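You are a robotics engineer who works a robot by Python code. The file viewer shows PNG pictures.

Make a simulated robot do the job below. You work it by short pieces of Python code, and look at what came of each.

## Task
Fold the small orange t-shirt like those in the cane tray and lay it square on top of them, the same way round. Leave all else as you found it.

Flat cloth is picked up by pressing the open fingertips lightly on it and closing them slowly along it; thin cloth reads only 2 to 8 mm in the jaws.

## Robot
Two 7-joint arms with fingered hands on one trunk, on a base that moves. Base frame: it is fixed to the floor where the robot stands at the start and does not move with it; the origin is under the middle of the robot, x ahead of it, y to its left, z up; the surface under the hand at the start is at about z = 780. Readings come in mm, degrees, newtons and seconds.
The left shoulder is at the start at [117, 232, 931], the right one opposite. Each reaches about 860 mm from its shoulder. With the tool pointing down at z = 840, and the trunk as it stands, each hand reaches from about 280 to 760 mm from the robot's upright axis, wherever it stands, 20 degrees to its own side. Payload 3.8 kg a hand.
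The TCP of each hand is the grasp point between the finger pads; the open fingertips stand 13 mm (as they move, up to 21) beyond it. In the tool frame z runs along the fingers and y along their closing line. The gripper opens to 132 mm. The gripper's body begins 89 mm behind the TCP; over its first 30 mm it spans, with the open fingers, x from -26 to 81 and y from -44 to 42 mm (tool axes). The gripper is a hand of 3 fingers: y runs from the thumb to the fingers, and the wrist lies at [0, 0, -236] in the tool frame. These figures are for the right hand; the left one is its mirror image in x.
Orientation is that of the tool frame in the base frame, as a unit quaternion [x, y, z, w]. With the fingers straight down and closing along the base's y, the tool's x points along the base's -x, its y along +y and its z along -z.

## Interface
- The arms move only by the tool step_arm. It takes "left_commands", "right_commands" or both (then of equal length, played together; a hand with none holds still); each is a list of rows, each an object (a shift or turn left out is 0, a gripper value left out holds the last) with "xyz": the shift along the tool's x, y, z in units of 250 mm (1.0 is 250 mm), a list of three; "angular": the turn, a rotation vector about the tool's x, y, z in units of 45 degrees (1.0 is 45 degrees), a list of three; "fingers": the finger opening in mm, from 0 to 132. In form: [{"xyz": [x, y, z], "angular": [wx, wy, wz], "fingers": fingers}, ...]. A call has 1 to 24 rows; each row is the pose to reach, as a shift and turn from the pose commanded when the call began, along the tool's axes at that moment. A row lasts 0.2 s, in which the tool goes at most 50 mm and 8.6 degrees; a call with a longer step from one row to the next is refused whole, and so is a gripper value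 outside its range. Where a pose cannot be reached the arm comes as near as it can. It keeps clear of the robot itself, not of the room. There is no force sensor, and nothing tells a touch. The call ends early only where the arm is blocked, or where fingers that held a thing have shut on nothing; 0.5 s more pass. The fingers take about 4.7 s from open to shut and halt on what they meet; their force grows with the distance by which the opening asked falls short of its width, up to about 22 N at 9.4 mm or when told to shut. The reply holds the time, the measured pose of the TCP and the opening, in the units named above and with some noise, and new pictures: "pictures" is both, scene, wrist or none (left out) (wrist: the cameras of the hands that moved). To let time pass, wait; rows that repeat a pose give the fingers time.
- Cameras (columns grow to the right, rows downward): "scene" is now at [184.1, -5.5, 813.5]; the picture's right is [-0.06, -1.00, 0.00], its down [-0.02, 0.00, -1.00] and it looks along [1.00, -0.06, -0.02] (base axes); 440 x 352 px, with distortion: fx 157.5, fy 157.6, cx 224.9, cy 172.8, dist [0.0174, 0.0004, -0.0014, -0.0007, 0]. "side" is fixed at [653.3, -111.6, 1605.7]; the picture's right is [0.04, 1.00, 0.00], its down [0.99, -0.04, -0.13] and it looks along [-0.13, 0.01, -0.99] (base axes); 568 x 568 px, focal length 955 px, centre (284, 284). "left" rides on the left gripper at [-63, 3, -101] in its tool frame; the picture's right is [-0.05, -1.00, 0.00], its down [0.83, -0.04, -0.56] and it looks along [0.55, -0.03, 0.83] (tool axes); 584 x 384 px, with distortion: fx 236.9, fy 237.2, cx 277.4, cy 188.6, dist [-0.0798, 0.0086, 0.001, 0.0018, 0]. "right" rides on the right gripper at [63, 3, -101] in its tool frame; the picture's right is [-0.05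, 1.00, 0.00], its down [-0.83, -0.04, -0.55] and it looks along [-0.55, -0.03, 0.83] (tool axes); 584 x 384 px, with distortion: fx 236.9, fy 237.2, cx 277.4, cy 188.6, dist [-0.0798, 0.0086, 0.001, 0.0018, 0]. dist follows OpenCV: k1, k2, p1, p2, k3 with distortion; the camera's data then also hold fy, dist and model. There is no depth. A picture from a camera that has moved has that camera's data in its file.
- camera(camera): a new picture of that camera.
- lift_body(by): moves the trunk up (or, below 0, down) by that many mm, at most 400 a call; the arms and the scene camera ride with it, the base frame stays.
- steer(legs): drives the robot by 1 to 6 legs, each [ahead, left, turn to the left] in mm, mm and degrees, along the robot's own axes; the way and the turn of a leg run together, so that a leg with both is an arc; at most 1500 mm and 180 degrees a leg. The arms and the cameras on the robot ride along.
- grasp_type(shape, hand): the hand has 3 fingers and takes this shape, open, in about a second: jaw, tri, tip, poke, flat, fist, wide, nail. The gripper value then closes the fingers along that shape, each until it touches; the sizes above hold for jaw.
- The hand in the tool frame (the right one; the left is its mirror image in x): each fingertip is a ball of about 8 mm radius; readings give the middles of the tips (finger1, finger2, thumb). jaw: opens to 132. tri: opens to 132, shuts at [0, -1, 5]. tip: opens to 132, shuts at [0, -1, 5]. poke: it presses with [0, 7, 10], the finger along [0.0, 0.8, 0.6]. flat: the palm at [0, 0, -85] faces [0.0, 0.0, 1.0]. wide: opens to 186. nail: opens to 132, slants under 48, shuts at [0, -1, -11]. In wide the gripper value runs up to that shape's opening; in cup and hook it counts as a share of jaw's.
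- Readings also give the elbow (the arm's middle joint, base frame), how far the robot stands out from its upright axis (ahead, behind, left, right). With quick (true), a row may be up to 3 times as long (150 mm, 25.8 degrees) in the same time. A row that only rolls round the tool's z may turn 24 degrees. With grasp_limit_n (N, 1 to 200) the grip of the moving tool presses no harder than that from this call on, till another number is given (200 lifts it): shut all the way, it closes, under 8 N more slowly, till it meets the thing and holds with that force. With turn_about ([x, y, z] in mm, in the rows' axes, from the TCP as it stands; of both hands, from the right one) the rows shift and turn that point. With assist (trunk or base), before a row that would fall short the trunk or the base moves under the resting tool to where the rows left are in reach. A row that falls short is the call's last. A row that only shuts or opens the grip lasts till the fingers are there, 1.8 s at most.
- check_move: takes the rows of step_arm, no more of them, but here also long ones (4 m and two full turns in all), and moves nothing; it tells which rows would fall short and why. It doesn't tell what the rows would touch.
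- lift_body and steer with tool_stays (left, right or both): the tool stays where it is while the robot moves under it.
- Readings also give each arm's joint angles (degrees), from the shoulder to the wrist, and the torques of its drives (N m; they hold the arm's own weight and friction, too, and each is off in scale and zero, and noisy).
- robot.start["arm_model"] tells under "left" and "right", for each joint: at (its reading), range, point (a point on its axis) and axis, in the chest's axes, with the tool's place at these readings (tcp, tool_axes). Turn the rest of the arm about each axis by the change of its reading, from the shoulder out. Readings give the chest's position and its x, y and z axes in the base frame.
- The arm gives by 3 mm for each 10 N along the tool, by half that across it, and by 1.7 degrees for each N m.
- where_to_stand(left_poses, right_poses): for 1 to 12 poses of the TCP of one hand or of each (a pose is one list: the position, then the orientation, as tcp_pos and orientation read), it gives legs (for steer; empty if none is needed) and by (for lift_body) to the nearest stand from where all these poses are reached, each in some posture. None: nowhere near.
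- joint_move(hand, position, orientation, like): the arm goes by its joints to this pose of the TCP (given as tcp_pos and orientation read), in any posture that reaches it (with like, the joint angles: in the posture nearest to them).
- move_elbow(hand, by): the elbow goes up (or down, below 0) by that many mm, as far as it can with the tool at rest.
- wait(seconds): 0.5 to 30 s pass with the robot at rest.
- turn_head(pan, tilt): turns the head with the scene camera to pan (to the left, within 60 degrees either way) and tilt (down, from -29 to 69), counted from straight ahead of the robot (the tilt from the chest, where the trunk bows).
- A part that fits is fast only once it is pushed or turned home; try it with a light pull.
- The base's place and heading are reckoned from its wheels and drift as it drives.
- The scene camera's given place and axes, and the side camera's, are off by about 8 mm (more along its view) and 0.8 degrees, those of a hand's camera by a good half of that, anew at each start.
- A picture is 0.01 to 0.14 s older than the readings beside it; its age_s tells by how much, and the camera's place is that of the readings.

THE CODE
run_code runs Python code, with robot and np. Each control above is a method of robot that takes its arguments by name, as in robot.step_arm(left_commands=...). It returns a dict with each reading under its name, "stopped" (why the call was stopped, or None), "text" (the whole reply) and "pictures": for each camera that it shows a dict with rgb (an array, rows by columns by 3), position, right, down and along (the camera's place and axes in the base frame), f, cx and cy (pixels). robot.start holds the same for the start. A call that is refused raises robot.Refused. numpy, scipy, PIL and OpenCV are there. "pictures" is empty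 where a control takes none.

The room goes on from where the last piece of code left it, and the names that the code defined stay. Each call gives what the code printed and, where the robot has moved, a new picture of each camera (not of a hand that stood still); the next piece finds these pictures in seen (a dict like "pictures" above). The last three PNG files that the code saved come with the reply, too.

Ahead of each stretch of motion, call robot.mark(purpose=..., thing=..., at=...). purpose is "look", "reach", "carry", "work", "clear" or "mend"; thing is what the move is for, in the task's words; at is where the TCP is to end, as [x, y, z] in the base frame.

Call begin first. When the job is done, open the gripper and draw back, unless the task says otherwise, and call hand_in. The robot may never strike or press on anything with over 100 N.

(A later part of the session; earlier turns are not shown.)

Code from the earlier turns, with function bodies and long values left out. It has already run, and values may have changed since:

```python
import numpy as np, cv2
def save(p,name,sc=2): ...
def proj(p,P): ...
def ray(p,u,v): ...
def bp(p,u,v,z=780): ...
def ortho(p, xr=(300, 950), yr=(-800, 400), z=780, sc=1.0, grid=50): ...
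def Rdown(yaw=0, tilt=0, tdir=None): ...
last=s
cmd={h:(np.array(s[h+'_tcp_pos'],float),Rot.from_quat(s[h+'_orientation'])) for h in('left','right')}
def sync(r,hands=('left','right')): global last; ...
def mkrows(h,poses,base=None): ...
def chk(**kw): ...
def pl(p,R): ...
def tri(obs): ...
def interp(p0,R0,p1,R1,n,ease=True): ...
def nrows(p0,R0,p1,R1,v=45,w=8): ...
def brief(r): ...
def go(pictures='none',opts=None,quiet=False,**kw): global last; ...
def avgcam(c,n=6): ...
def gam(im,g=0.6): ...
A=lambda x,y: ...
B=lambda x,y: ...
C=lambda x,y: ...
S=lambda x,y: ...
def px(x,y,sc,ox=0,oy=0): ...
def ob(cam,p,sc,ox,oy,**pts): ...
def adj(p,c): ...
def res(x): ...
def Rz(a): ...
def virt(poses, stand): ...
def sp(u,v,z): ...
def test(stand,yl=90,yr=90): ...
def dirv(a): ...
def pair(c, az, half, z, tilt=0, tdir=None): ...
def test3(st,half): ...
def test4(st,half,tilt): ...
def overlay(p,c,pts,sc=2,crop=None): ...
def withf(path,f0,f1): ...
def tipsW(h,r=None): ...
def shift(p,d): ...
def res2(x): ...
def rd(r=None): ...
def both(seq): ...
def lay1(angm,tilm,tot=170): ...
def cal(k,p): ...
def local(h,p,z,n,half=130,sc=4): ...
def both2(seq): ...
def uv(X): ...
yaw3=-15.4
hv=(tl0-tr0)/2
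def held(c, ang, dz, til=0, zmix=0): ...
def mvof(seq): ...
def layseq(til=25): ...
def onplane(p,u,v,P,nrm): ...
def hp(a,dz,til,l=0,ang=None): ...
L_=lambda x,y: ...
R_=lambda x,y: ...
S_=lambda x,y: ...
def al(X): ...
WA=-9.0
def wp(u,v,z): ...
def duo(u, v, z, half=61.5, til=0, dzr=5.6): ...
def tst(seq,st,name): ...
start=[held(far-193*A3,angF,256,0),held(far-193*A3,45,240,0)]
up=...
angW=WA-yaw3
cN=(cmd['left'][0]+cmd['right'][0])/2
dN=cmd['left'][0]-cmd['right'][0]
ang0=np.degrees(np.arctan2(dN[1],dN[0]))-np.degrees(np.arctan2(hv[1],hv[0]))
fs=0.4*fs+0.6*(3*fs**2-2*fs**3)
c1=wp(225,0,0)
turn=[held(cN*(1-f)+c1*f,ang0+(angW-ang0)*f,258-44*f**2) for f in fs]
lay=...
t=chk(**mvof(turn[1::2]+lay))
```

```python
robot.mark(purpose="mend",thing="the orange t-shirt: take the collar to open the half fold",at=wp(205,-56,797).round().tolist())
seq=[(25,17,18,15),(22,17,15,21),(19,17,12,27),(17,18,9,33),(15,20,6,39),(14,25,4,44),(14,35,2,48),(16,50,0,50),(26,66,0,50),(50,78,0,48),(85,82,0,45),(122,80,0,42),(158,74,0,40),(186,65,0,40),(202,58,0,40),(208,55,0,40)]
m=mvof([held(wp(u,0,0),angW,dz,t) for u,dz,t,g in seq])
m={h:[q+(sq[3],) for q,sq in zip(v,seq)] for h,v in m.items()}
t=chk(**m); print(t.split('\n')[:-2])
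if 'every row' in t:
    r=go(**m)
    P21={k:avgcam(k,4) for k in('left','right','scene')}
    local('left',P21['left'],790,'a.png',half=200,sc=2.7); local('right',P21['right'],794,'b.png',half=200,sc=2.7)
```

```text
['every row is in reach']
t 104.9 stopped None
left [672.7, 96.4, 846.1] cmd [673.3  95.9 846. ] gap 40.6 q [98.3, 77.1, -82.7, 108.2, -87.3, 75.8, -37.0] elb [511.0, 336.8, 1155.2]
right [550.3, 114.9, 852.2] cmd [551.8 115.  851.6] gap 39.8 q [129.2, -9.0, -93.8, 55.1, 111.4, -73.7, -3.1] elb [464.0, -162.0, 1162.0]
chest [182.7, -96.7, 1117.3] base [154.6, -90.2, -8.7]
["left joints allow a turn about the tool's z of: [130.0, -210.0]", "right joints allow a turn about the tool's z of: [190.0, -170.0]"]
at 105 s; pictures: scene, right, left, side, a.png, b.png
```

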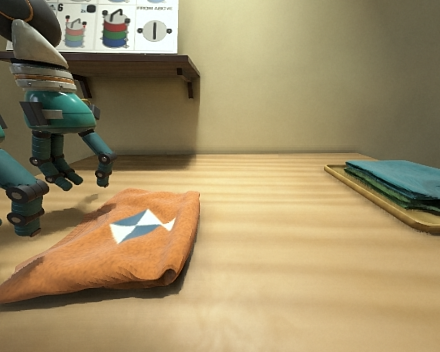

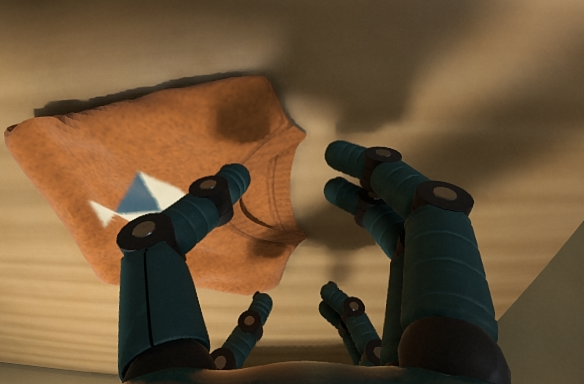

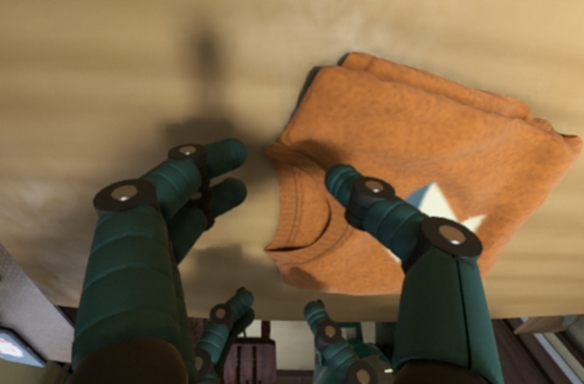

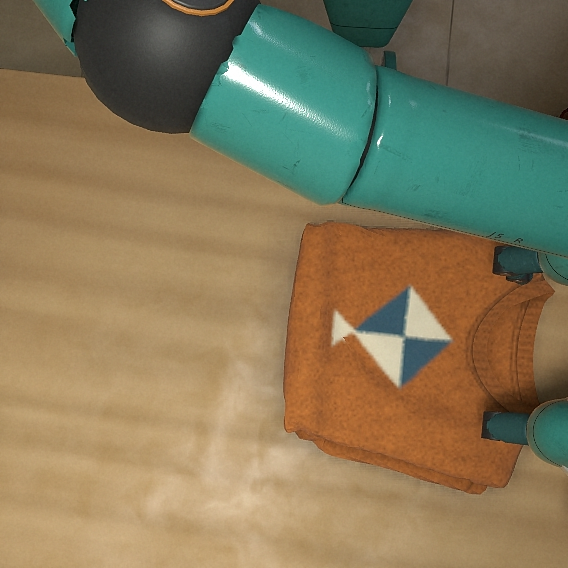

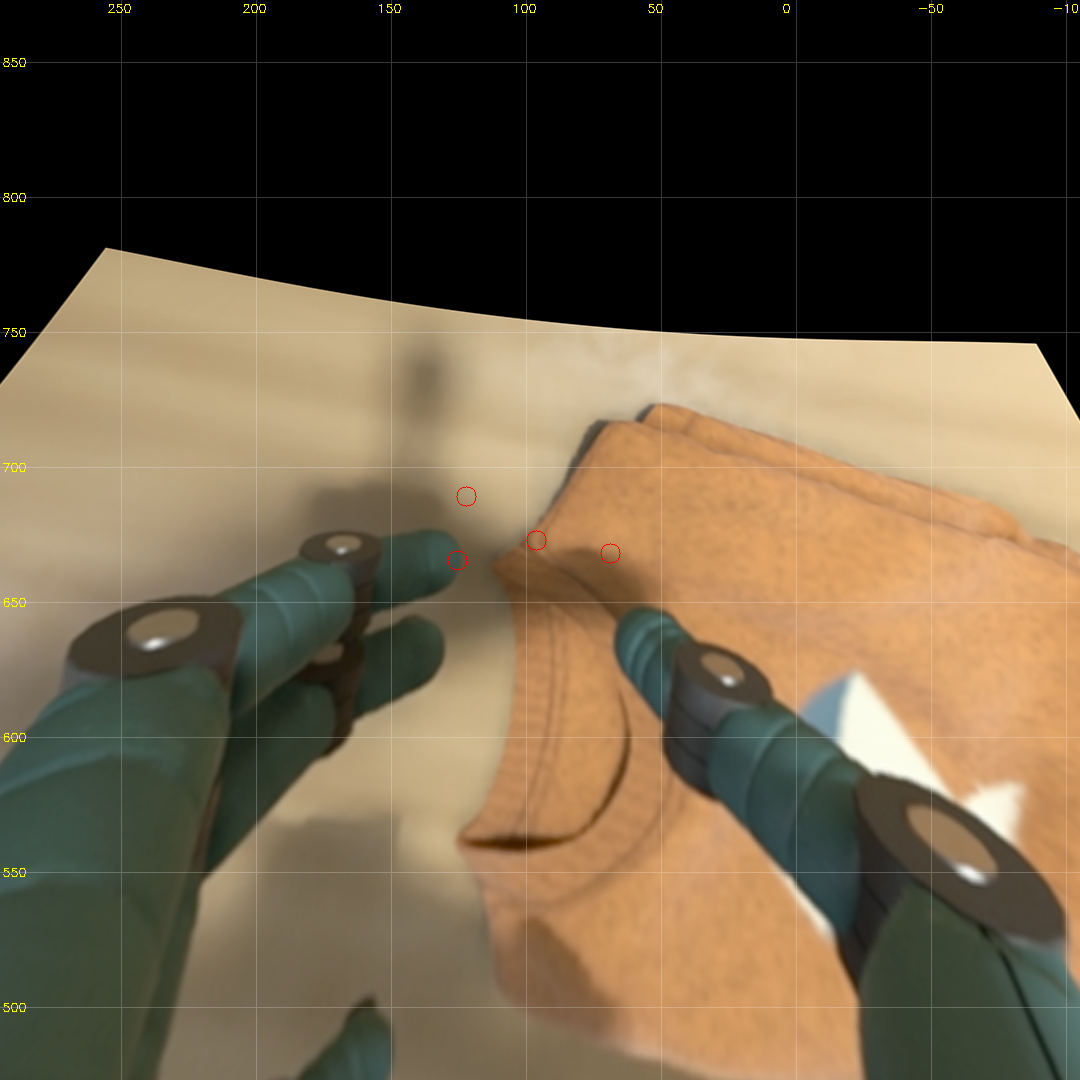

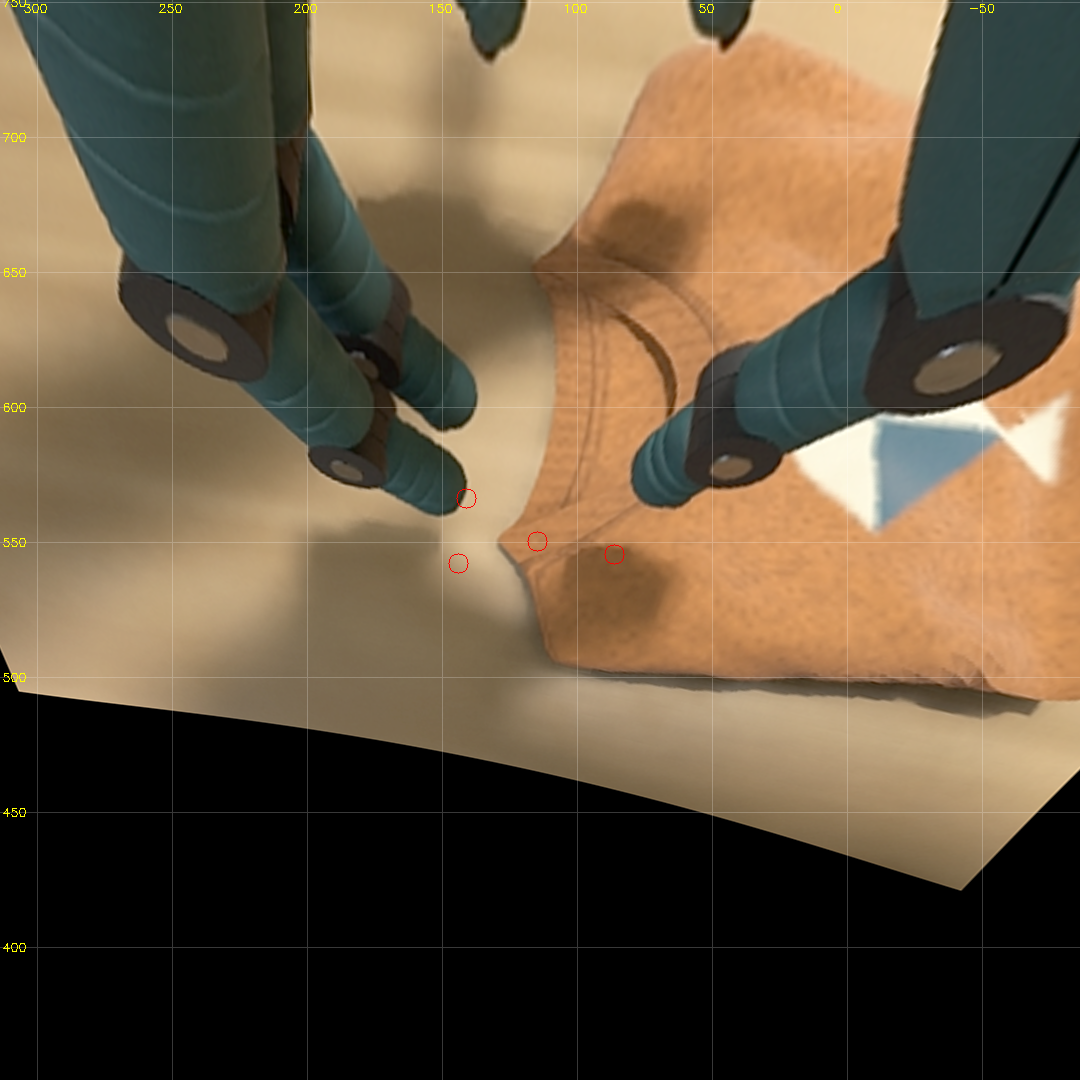

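```python
Rw=Rdown(WA)
tl,tr=wp(210,49,790.5),wp(208,-61,795.5)
pL=withf(interp(*cmd['left'],tl,Rw,7),40,40); pR=withf(interp(*cmd['right'],tr,Rw,7),40,40)
t=chk(left=pL,right=pR); print(t.split('\n')[:-2])
if 'every row' in t:
    r=go(left=pL,right=pR,quiet=True); rd()
```

```text
['every row is in reach']
left dz 1.9 z 792.4 gap 40.6 tips [[-12.4, 28.0, 4.8], [11.6, 27.8, 4.8], [0.6, -27.9, 3.6]] tq [8.04, 4.47, 5.89, 0.22, -0.17, 0.11, -0.09]
right dz 3.8 z 799.3 gap 40.3 tips [[12.5, 27.8, 5.0], [-11.9, 28.5, 6.6], [0.1, -28.9, 4.6]] tq [11.98, 4.06, 3.08, -2.05, -0.04, 0.41, -0.08]
at 107 s; pictures: scene, right, left, side
```

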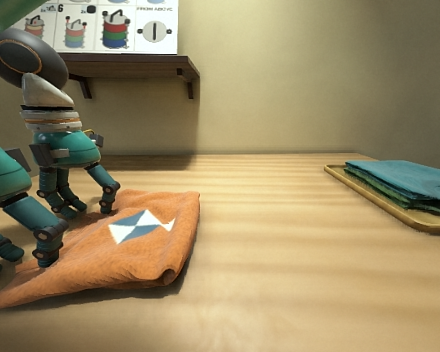

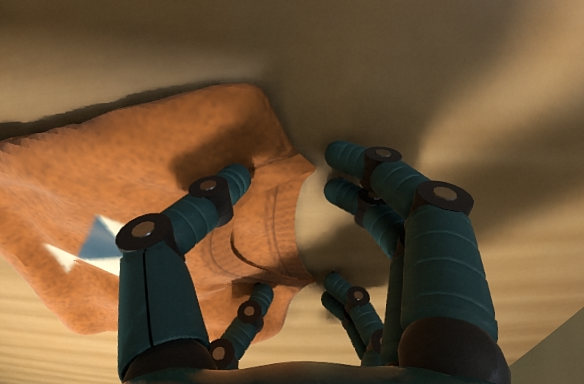

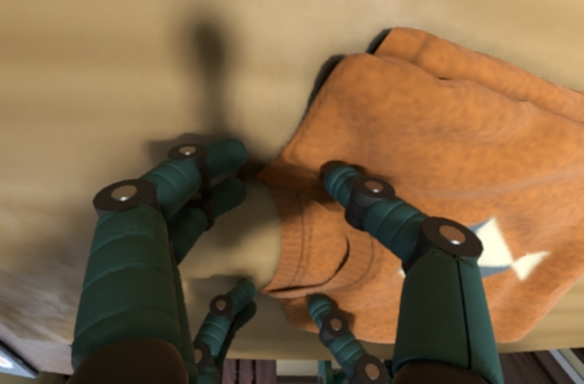

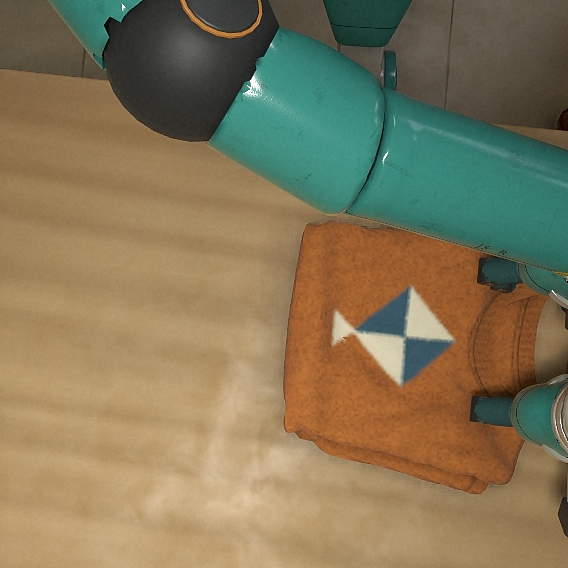

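```python
Rt=Rdown(WA,-3,WA+90)
tl,tr=wp(210,49,789.8),wp(208,-61,796.0)
gs=[40]+list(np.linspace(37,0,11))+[0,0]
r=go(left=[(tl,Rt,g) for g in gs],right=[(tr,Rt,g) for g in gs],quiet=True); rd()
P22={k:avgcam(k,4) for k in('left','right')}
save(gam(P22['right']['rgb'][80:330,150:430],0.55),'a.png',4)
save(gam(P22['left']['rgb'][80:330,150:430],0.55),'b.png',4)
```

```text
left dz 0.8 z 790.6 gap 0.0 tips [[-11.7, 2.3, 3.2], [11.6, 0.7, 3.6], [0.1, -2.5, 1.2]] tq [9.25, 5.26, 7.24, 0.47, -0.2, -0.08, -0.03]
right dz 1.1 z 797.1 gap 9.0 tips [[12.1, 8.8, 3.1], [-11.3, 6.3, 3.2], [-0.9, -8.5, 1.1]] tq [12.67, 4.99, 3.53, -2.07, 0.05, -0.02, -0.03]
at 116 s; pictures: scene, right, left, side, a.png, b.png
```

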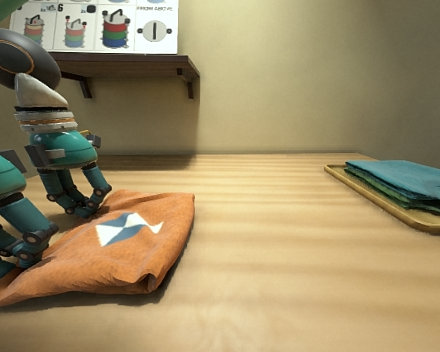

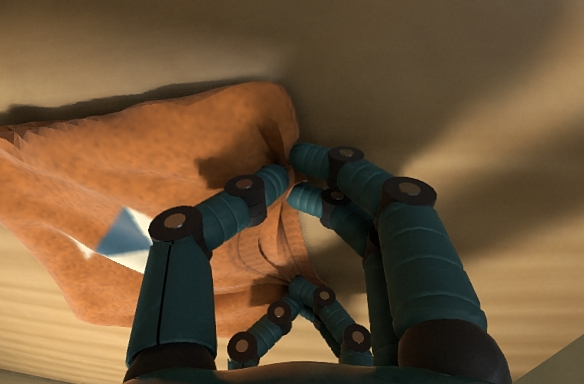

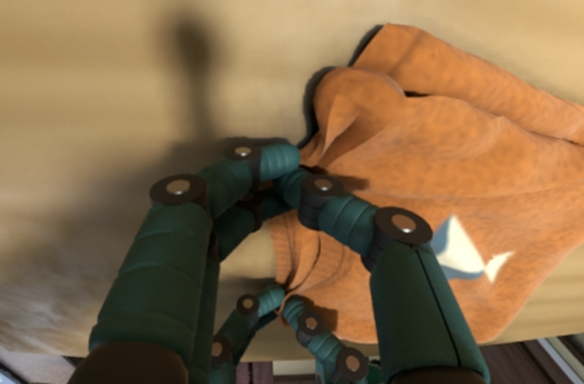

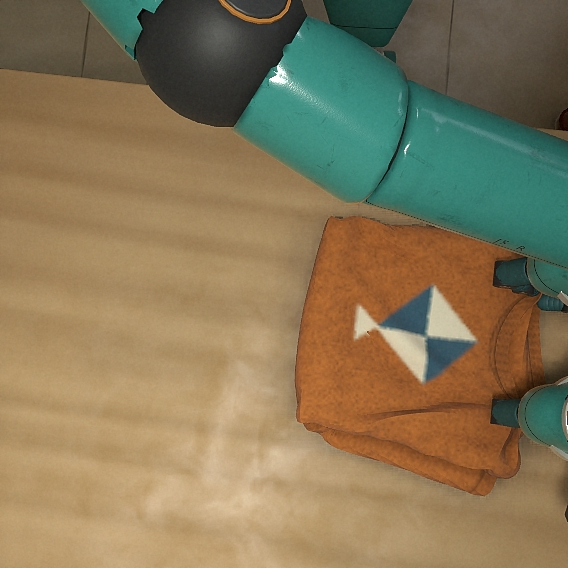

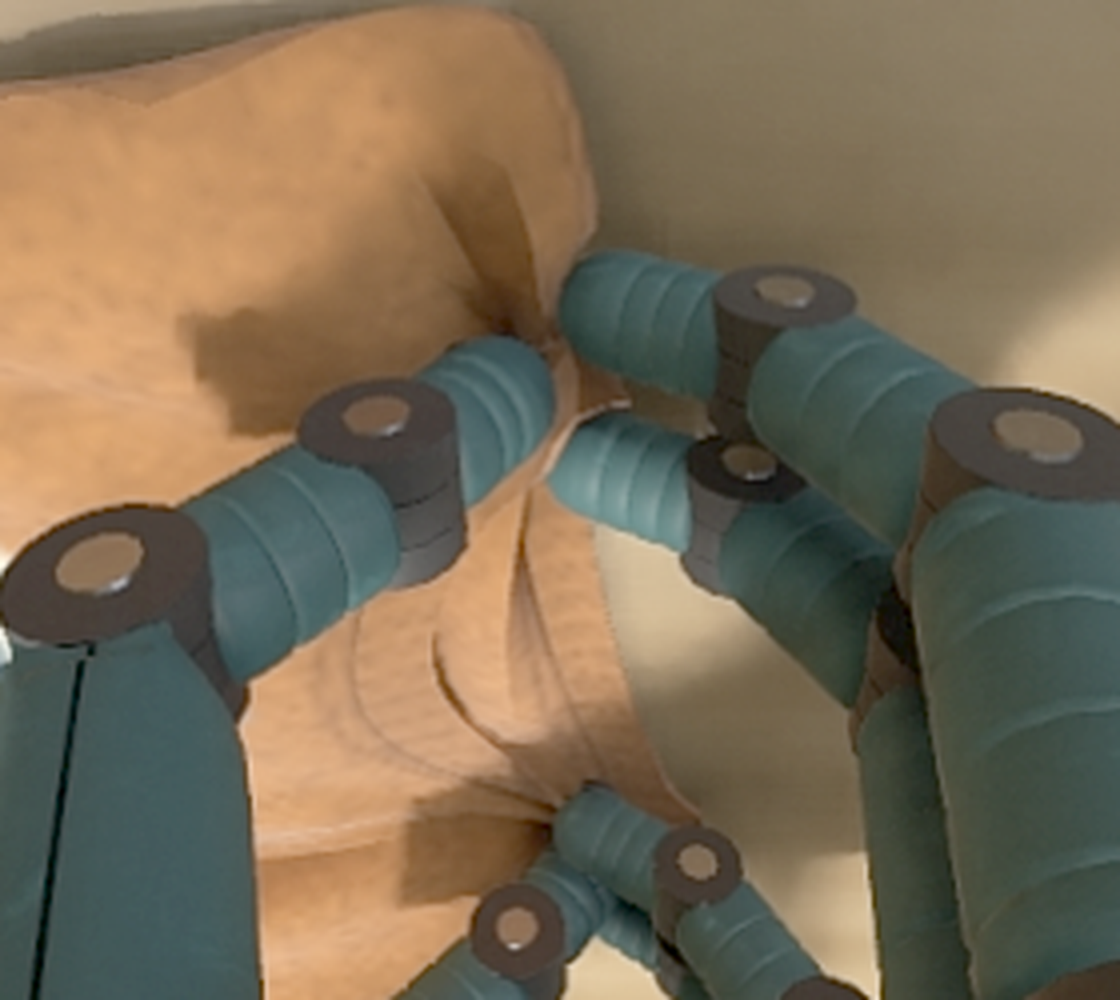

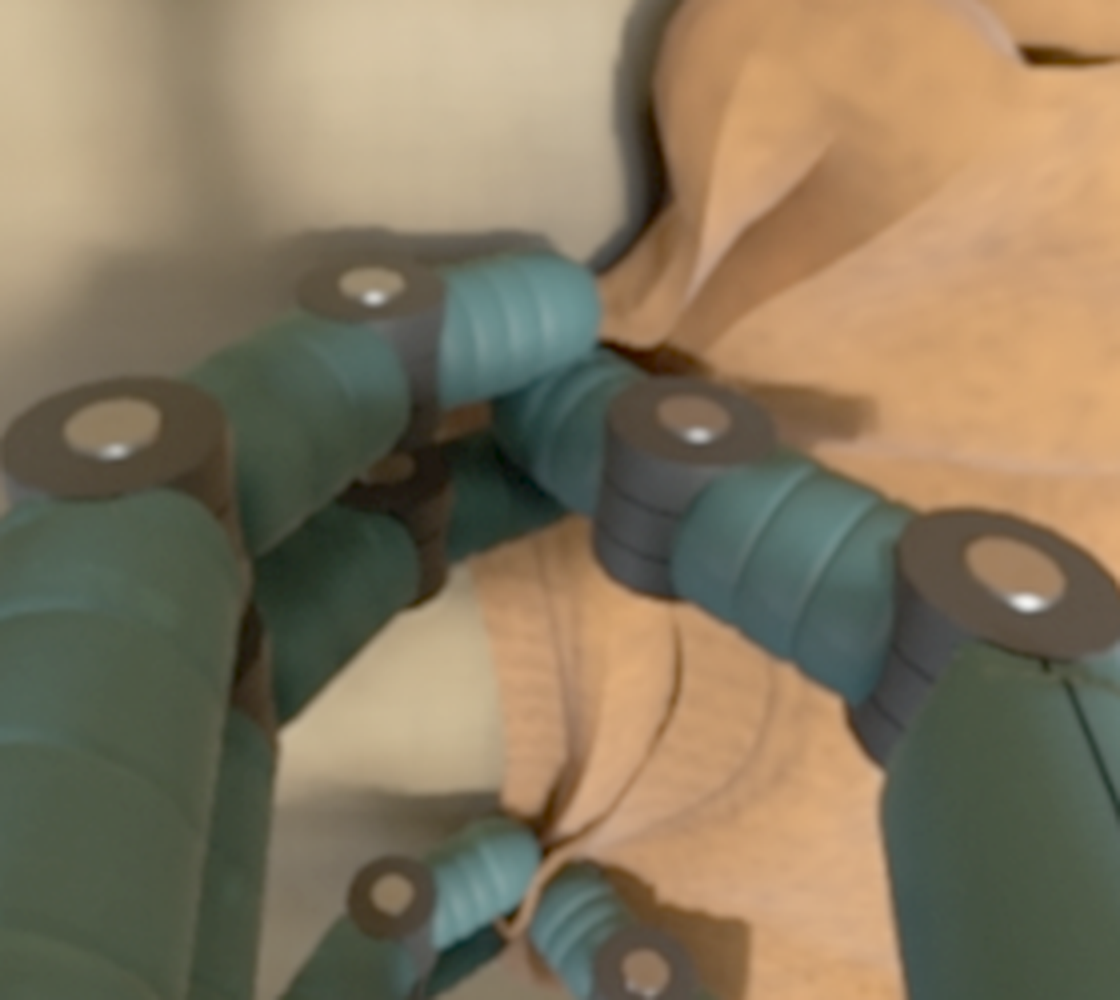

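```python
pL=[(wp(210+d,49,789.8),Rt) for d in(3,9,16,22,26)]
pR=[(wp(208+d,-61,796+z),Rt) for d,z in((1,4),(3,12),(6,22),(8,30),(9,35))]
r=go(left=pL,right=pR,quiet=True); rd()
P23={k:avgcam(k,4) for k in('left','right','scene')}
save(gam(P23['right']['rgb'][40:330,100:430],0.55),'a.png',4)
save(gam(P23['left']['rgb'][10:360,200:500],0.55),'b.png',3)
save(gam(P23['scene']['rgb'][150:330,0:220],0.55),'c.png',5)
```

```text
left dz 0.9 z 790.7 gap 0.0 tips [[-11.7, 2.3, 3.2], [11.6, 0.7, 3.6], [-0.3, -0.9, 1.1]] tq [8.89, 5.18, 7.65, 0.13, -0.21, -0.1, -0.04]
right dz 0.4 z 831.4 gap 8.7 tips [[12.1, 8.8, 3.1], [-11.3, 6.3, 3.2], [-0.9, -8.5, 1.1]] tq [13.67, 6.39, 3.96, -2.55, 0.12, -0.09, -0.04]
at 122 s; pictures: scene, right, left, side, a.png, b.png, c.png
```

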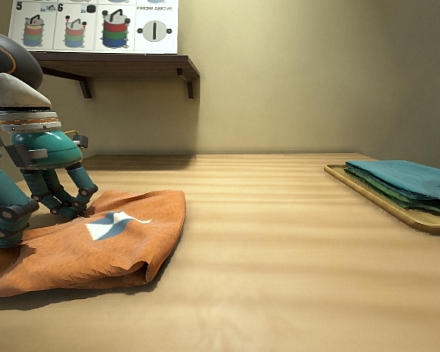

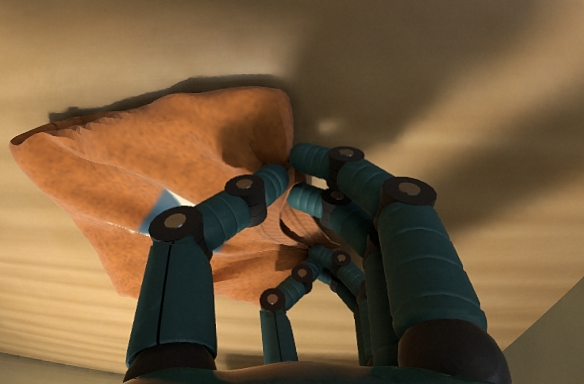

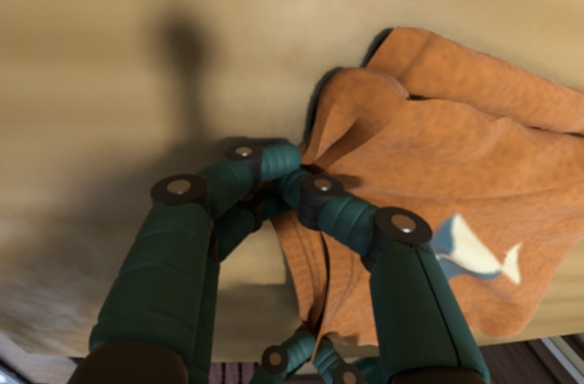

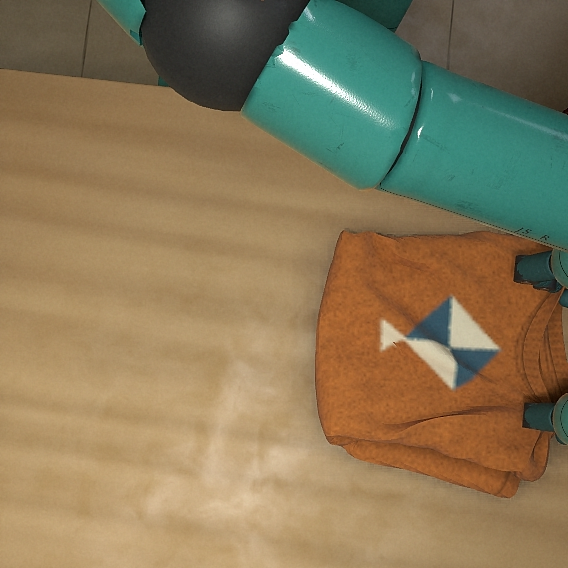

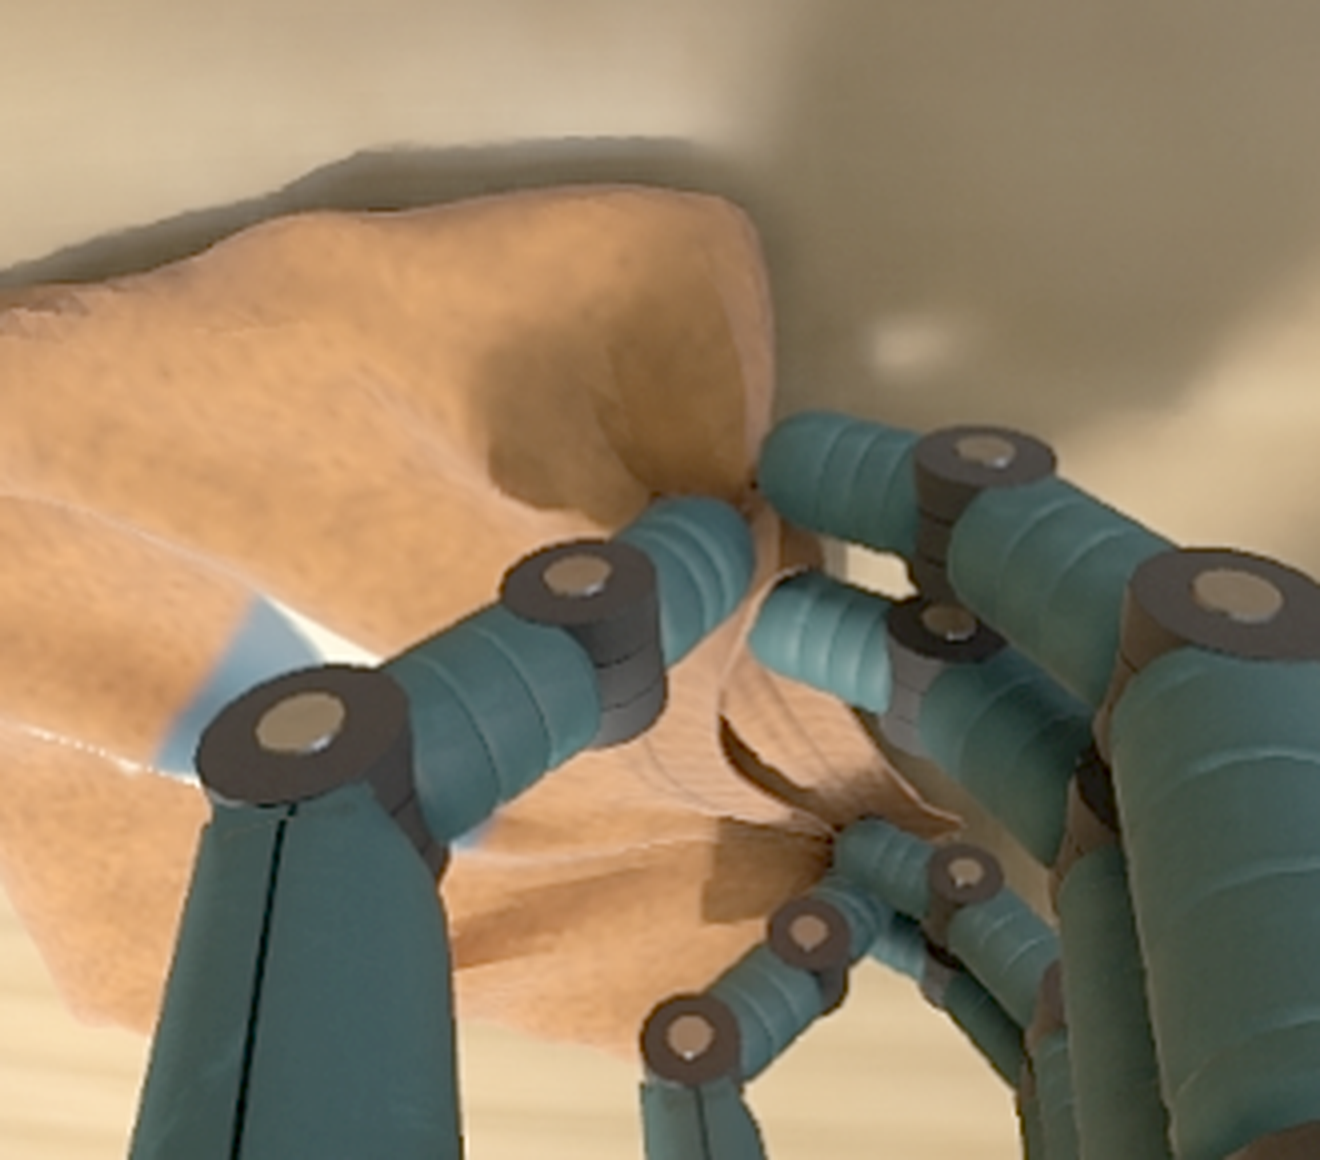

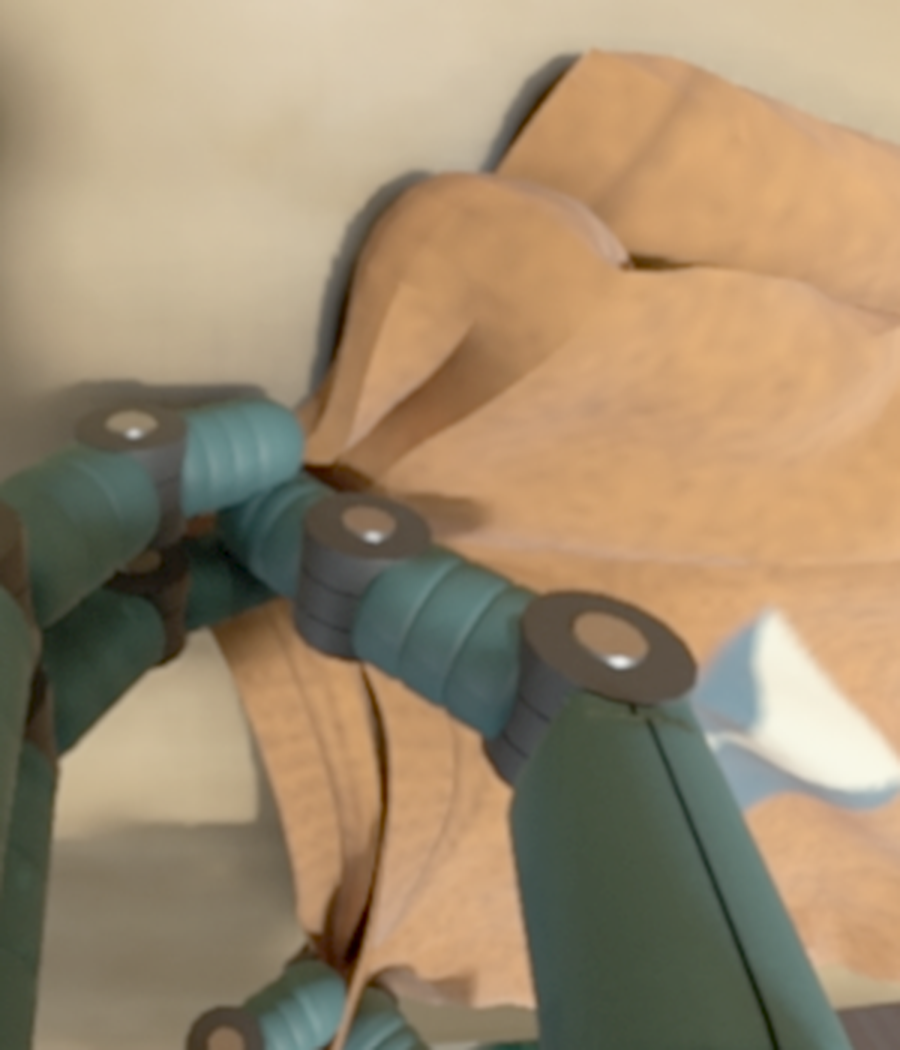

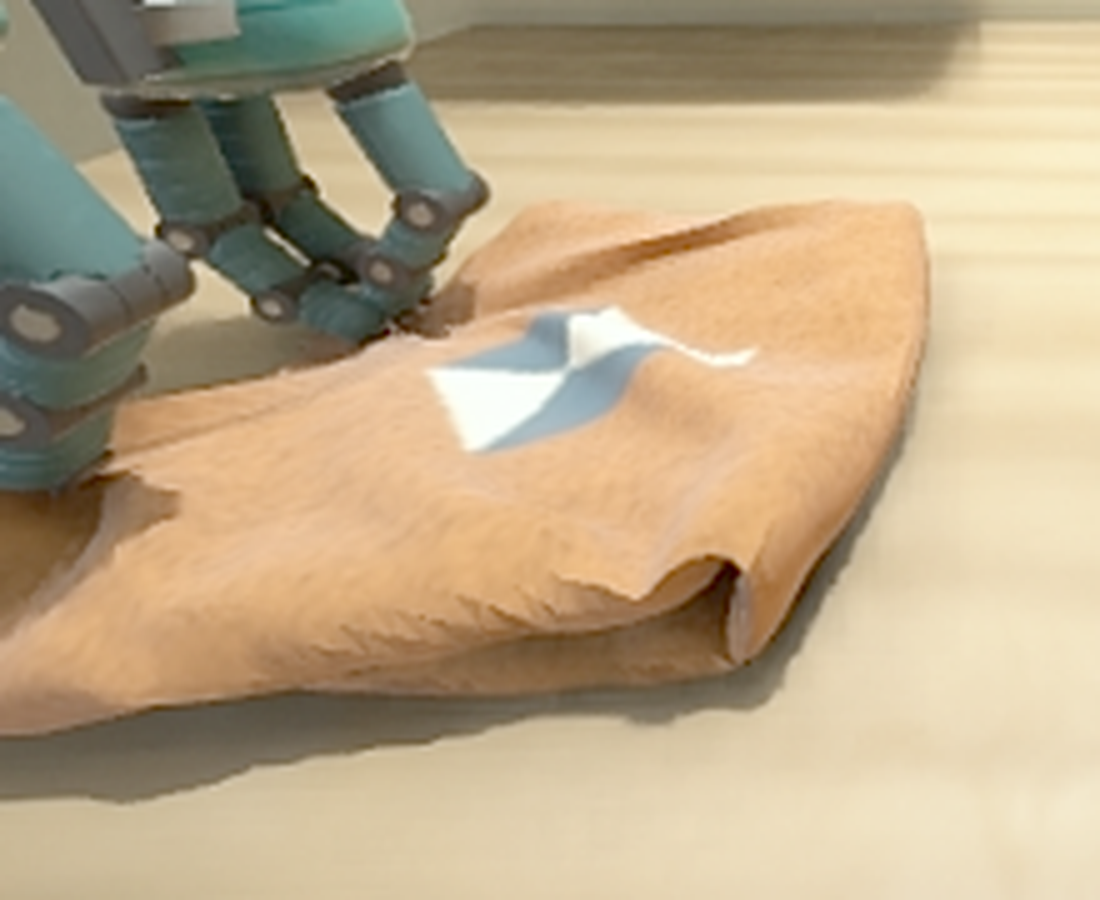

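```python
pL=[(wp(236+du,49+dv,789.8+z),Rt,g) for du,dv,z,g in((0,0,5,0),(1,1,14,5),(4,4,26,11),(9,8,39,17),(14,13,51,23),(19,17,60,29),(22,20,66,35),(24,22,69,40))]
pR=[(wp(217+du,-61,831+z),Rt) for du,z in((0,1),(-1,5),(-4,14),(-9,27),(-15,42),(-22,57),(-28,70),(-32,78))]
t=chk(left=pL,right=pR); print(t.split('\n')[:-2])
if 'every row' in t:
    r=go(left=pL,right=pR,quiet=True); rd()
    P24={k:avgcam(k,4) for k in('left','right','scene')}
    save(gam(P24['right']['rgb'][40:330,100:430],0.55),'a.png',3)
    save(gam(P24['left']['rgb'][10:380,200:560],0.55),'b.png',3)
    save(gam(P24['scene']['rgb'][100:330,0:240],0.55),'c.png',4)
```

```text
['every row is in reach']
left dz 0.5 z 859.3 gap 40.3 tips [[-12.2, 27.8, 5.4], [11.7, 27.2, 5.2], [0.1, -28.7, 4.1]] tq [9.5, 4.39, 8.28, 0.08, -0.17, -0.11, 0.02]
right dz 0.5 z 909.5 gap 8.7 tips [[12.1, 8.8, 3.1], [-11.3, 6.3, 3.2], [-0.9, -8.5, 1.1]] tq [14.04, 6.96, 5.05, -2.95, 0.05, -0.08, -0.06]
at 124 s; pictures: scene, right, left, side, a.png, b.png, c.png
```

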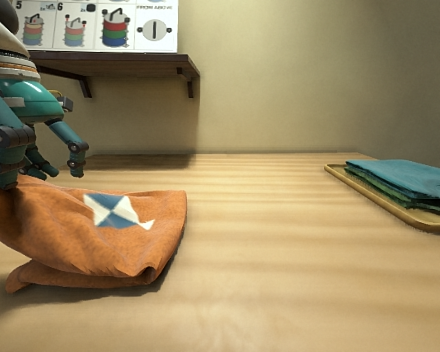

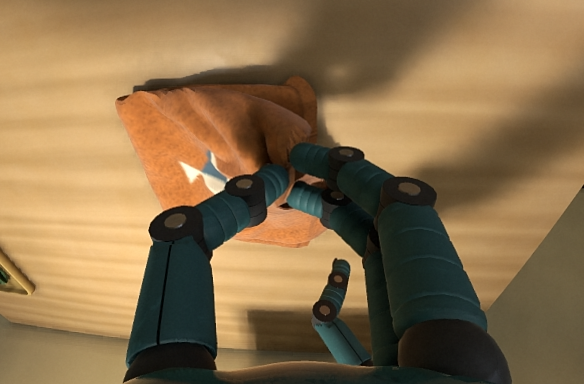

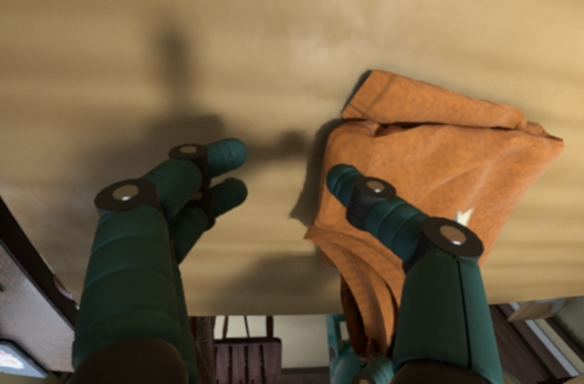

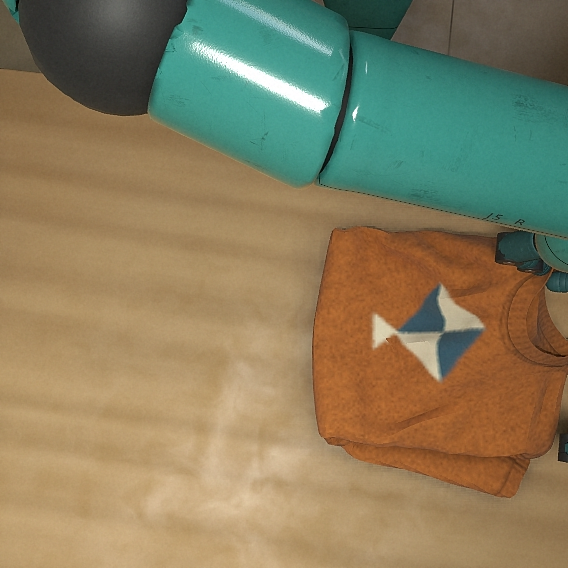

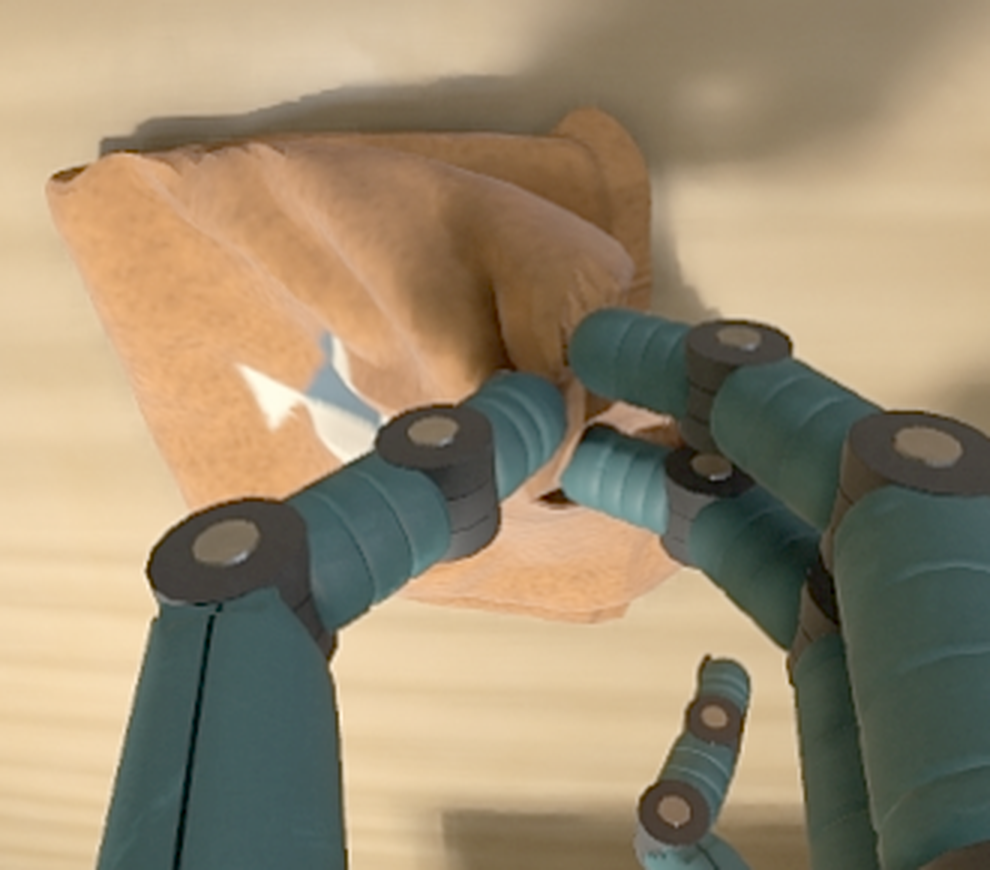

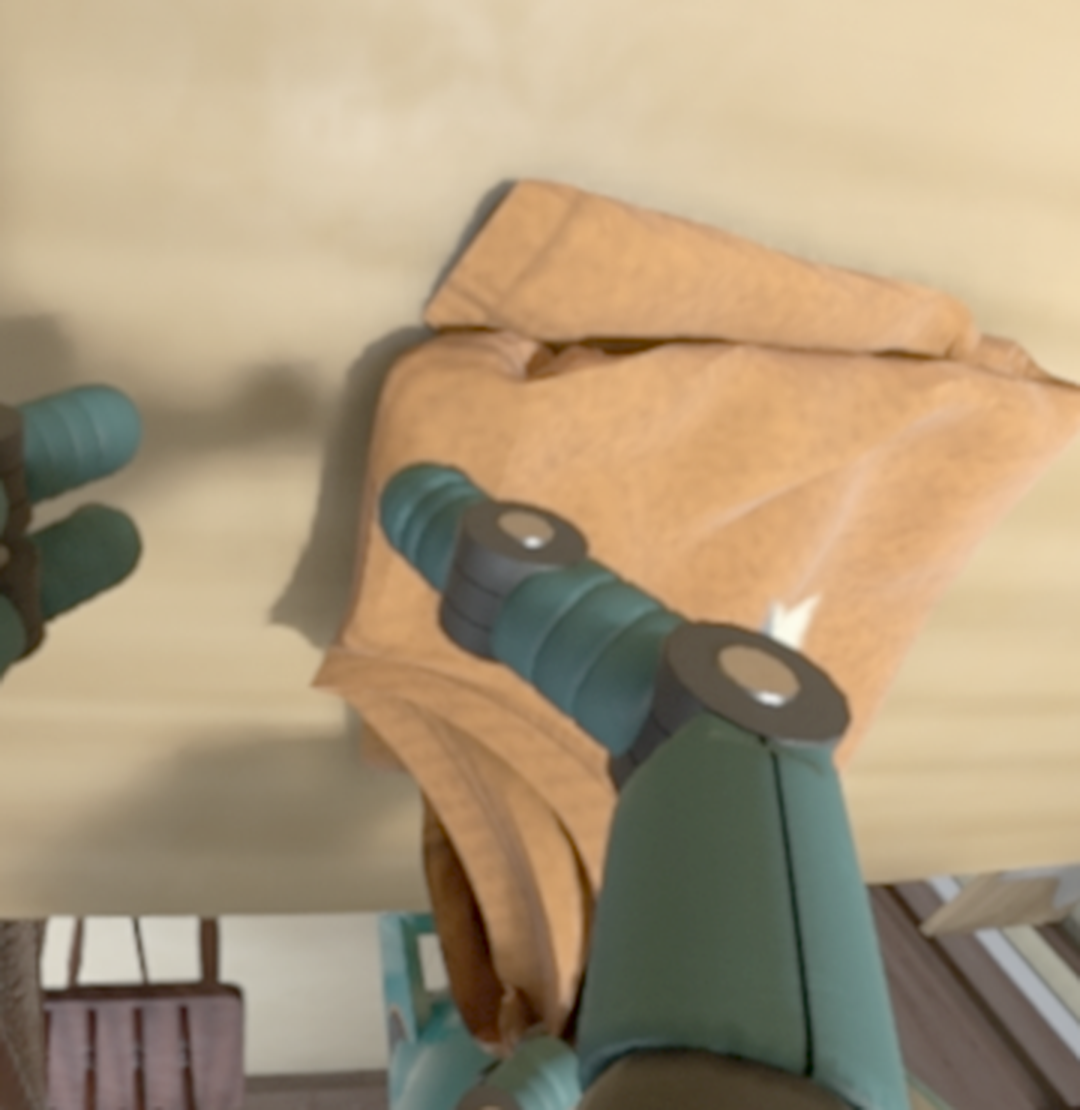

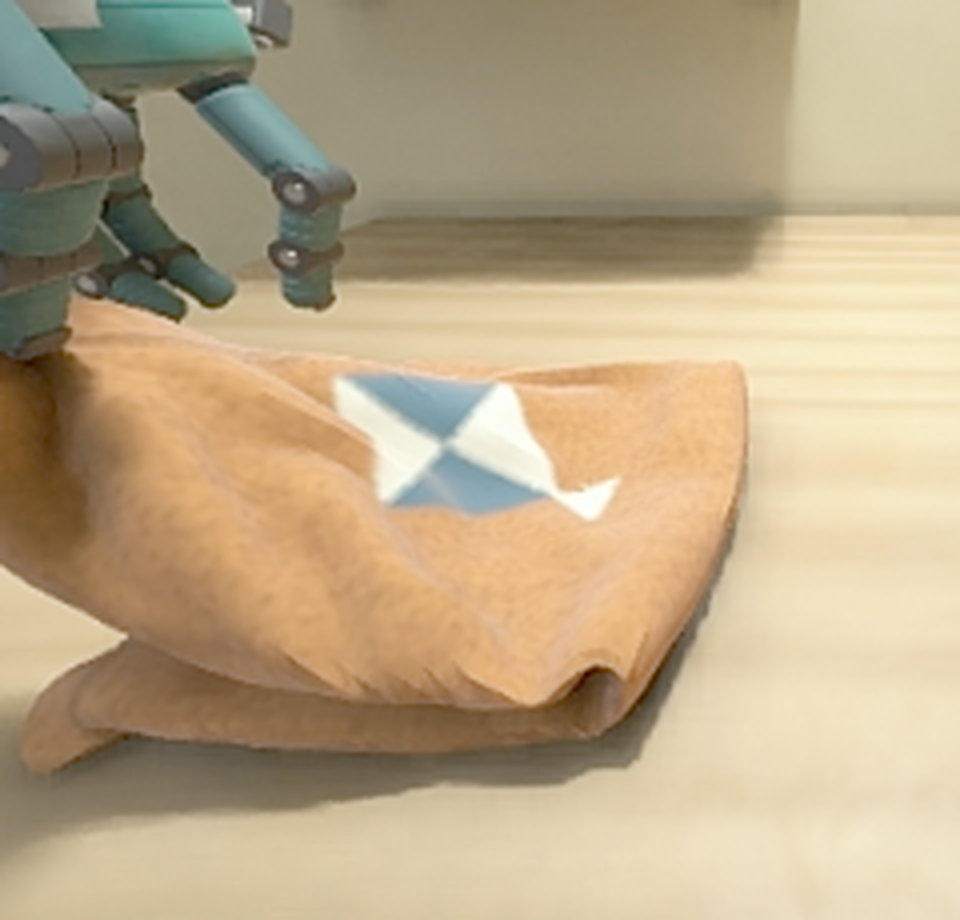

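```python
robot.mark(purpose="mend",thing="the orange t-shirt: open the half fold",at=wp(-185,-61,812).round().tolist())
seq=[(178,-61,915,-3),(160,-61,930,-3),(132,-60,950,-2),(98,-59,970,0),(62,-58,985,3),(25,-57,992,6),(-12,-56,988,10),(-48,-56,972,14),(-82,-56,946,18),(-112,-57,915,22),(-140,-58,883,25),(-163,-59,855,28),(-180,-60,833,30),(-191,-61,819,30),(-196,-61,812,30)]
pR=[(wp(u,v,z),Rdown(WA,t,WA+90)) for u,v,z,t in seq]
t=chk(right=pR); print(t.split('\n')[:-1])
if 'every row' in t:
    r=go(right=pR); rd()
    P25={k:avgcam(k,3) for k in('left','right','scene','side')}
    save(gam(P25['scene']['rgb'][130:330,0:400],0.7),'c.png',3)
```

```text
['every row is in reach']
t 127.4 stopped None
left [690.2, 146.0, 858.7] cmd [690.8 145.7 858.8] gap 40.3 q [96.5, 83.6, -81.0, 103.9, -82.6, 74.6, -48.6] elb [486.1, 362.0, 1162.0]
right [488.7, -283.6, 811.9] cmd [ 489.1 -284.   812. ] gap 7.0 q [98.8, 82.7, -99.7, 132.4, 90.8, -34.7, -25.9] elb [333.9, -626.1, 1158.0]
chest [183.1, -96.9, 1116.4] base [154.6, -90.2, -8.7]
["right joints allow a turn about the tool's z of: [190.0, -140.0]"]
left dz -0.1 z 858.7 gap 40.3 tips [[-12.2, 27.8, 5.4], [11.7, 27.2, 5.2], [0.1, -28.7, 4.1]] tq [9.76, 5.2, 8.79, 0.15, -0.15, -0.01, -0.02]
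right dz -0.1 z 811.9 gap 7.0 tips [[12.7, 9.2, 4.7], [-11.3, 6.3, 3.2], [-0.9, -8.5, 1.1]] tq [10.56, 4.21, 5.09, 0.65, 0.13, 0.34, 0.04]
at 128 s; pictures: scene, right, side, c.png
```

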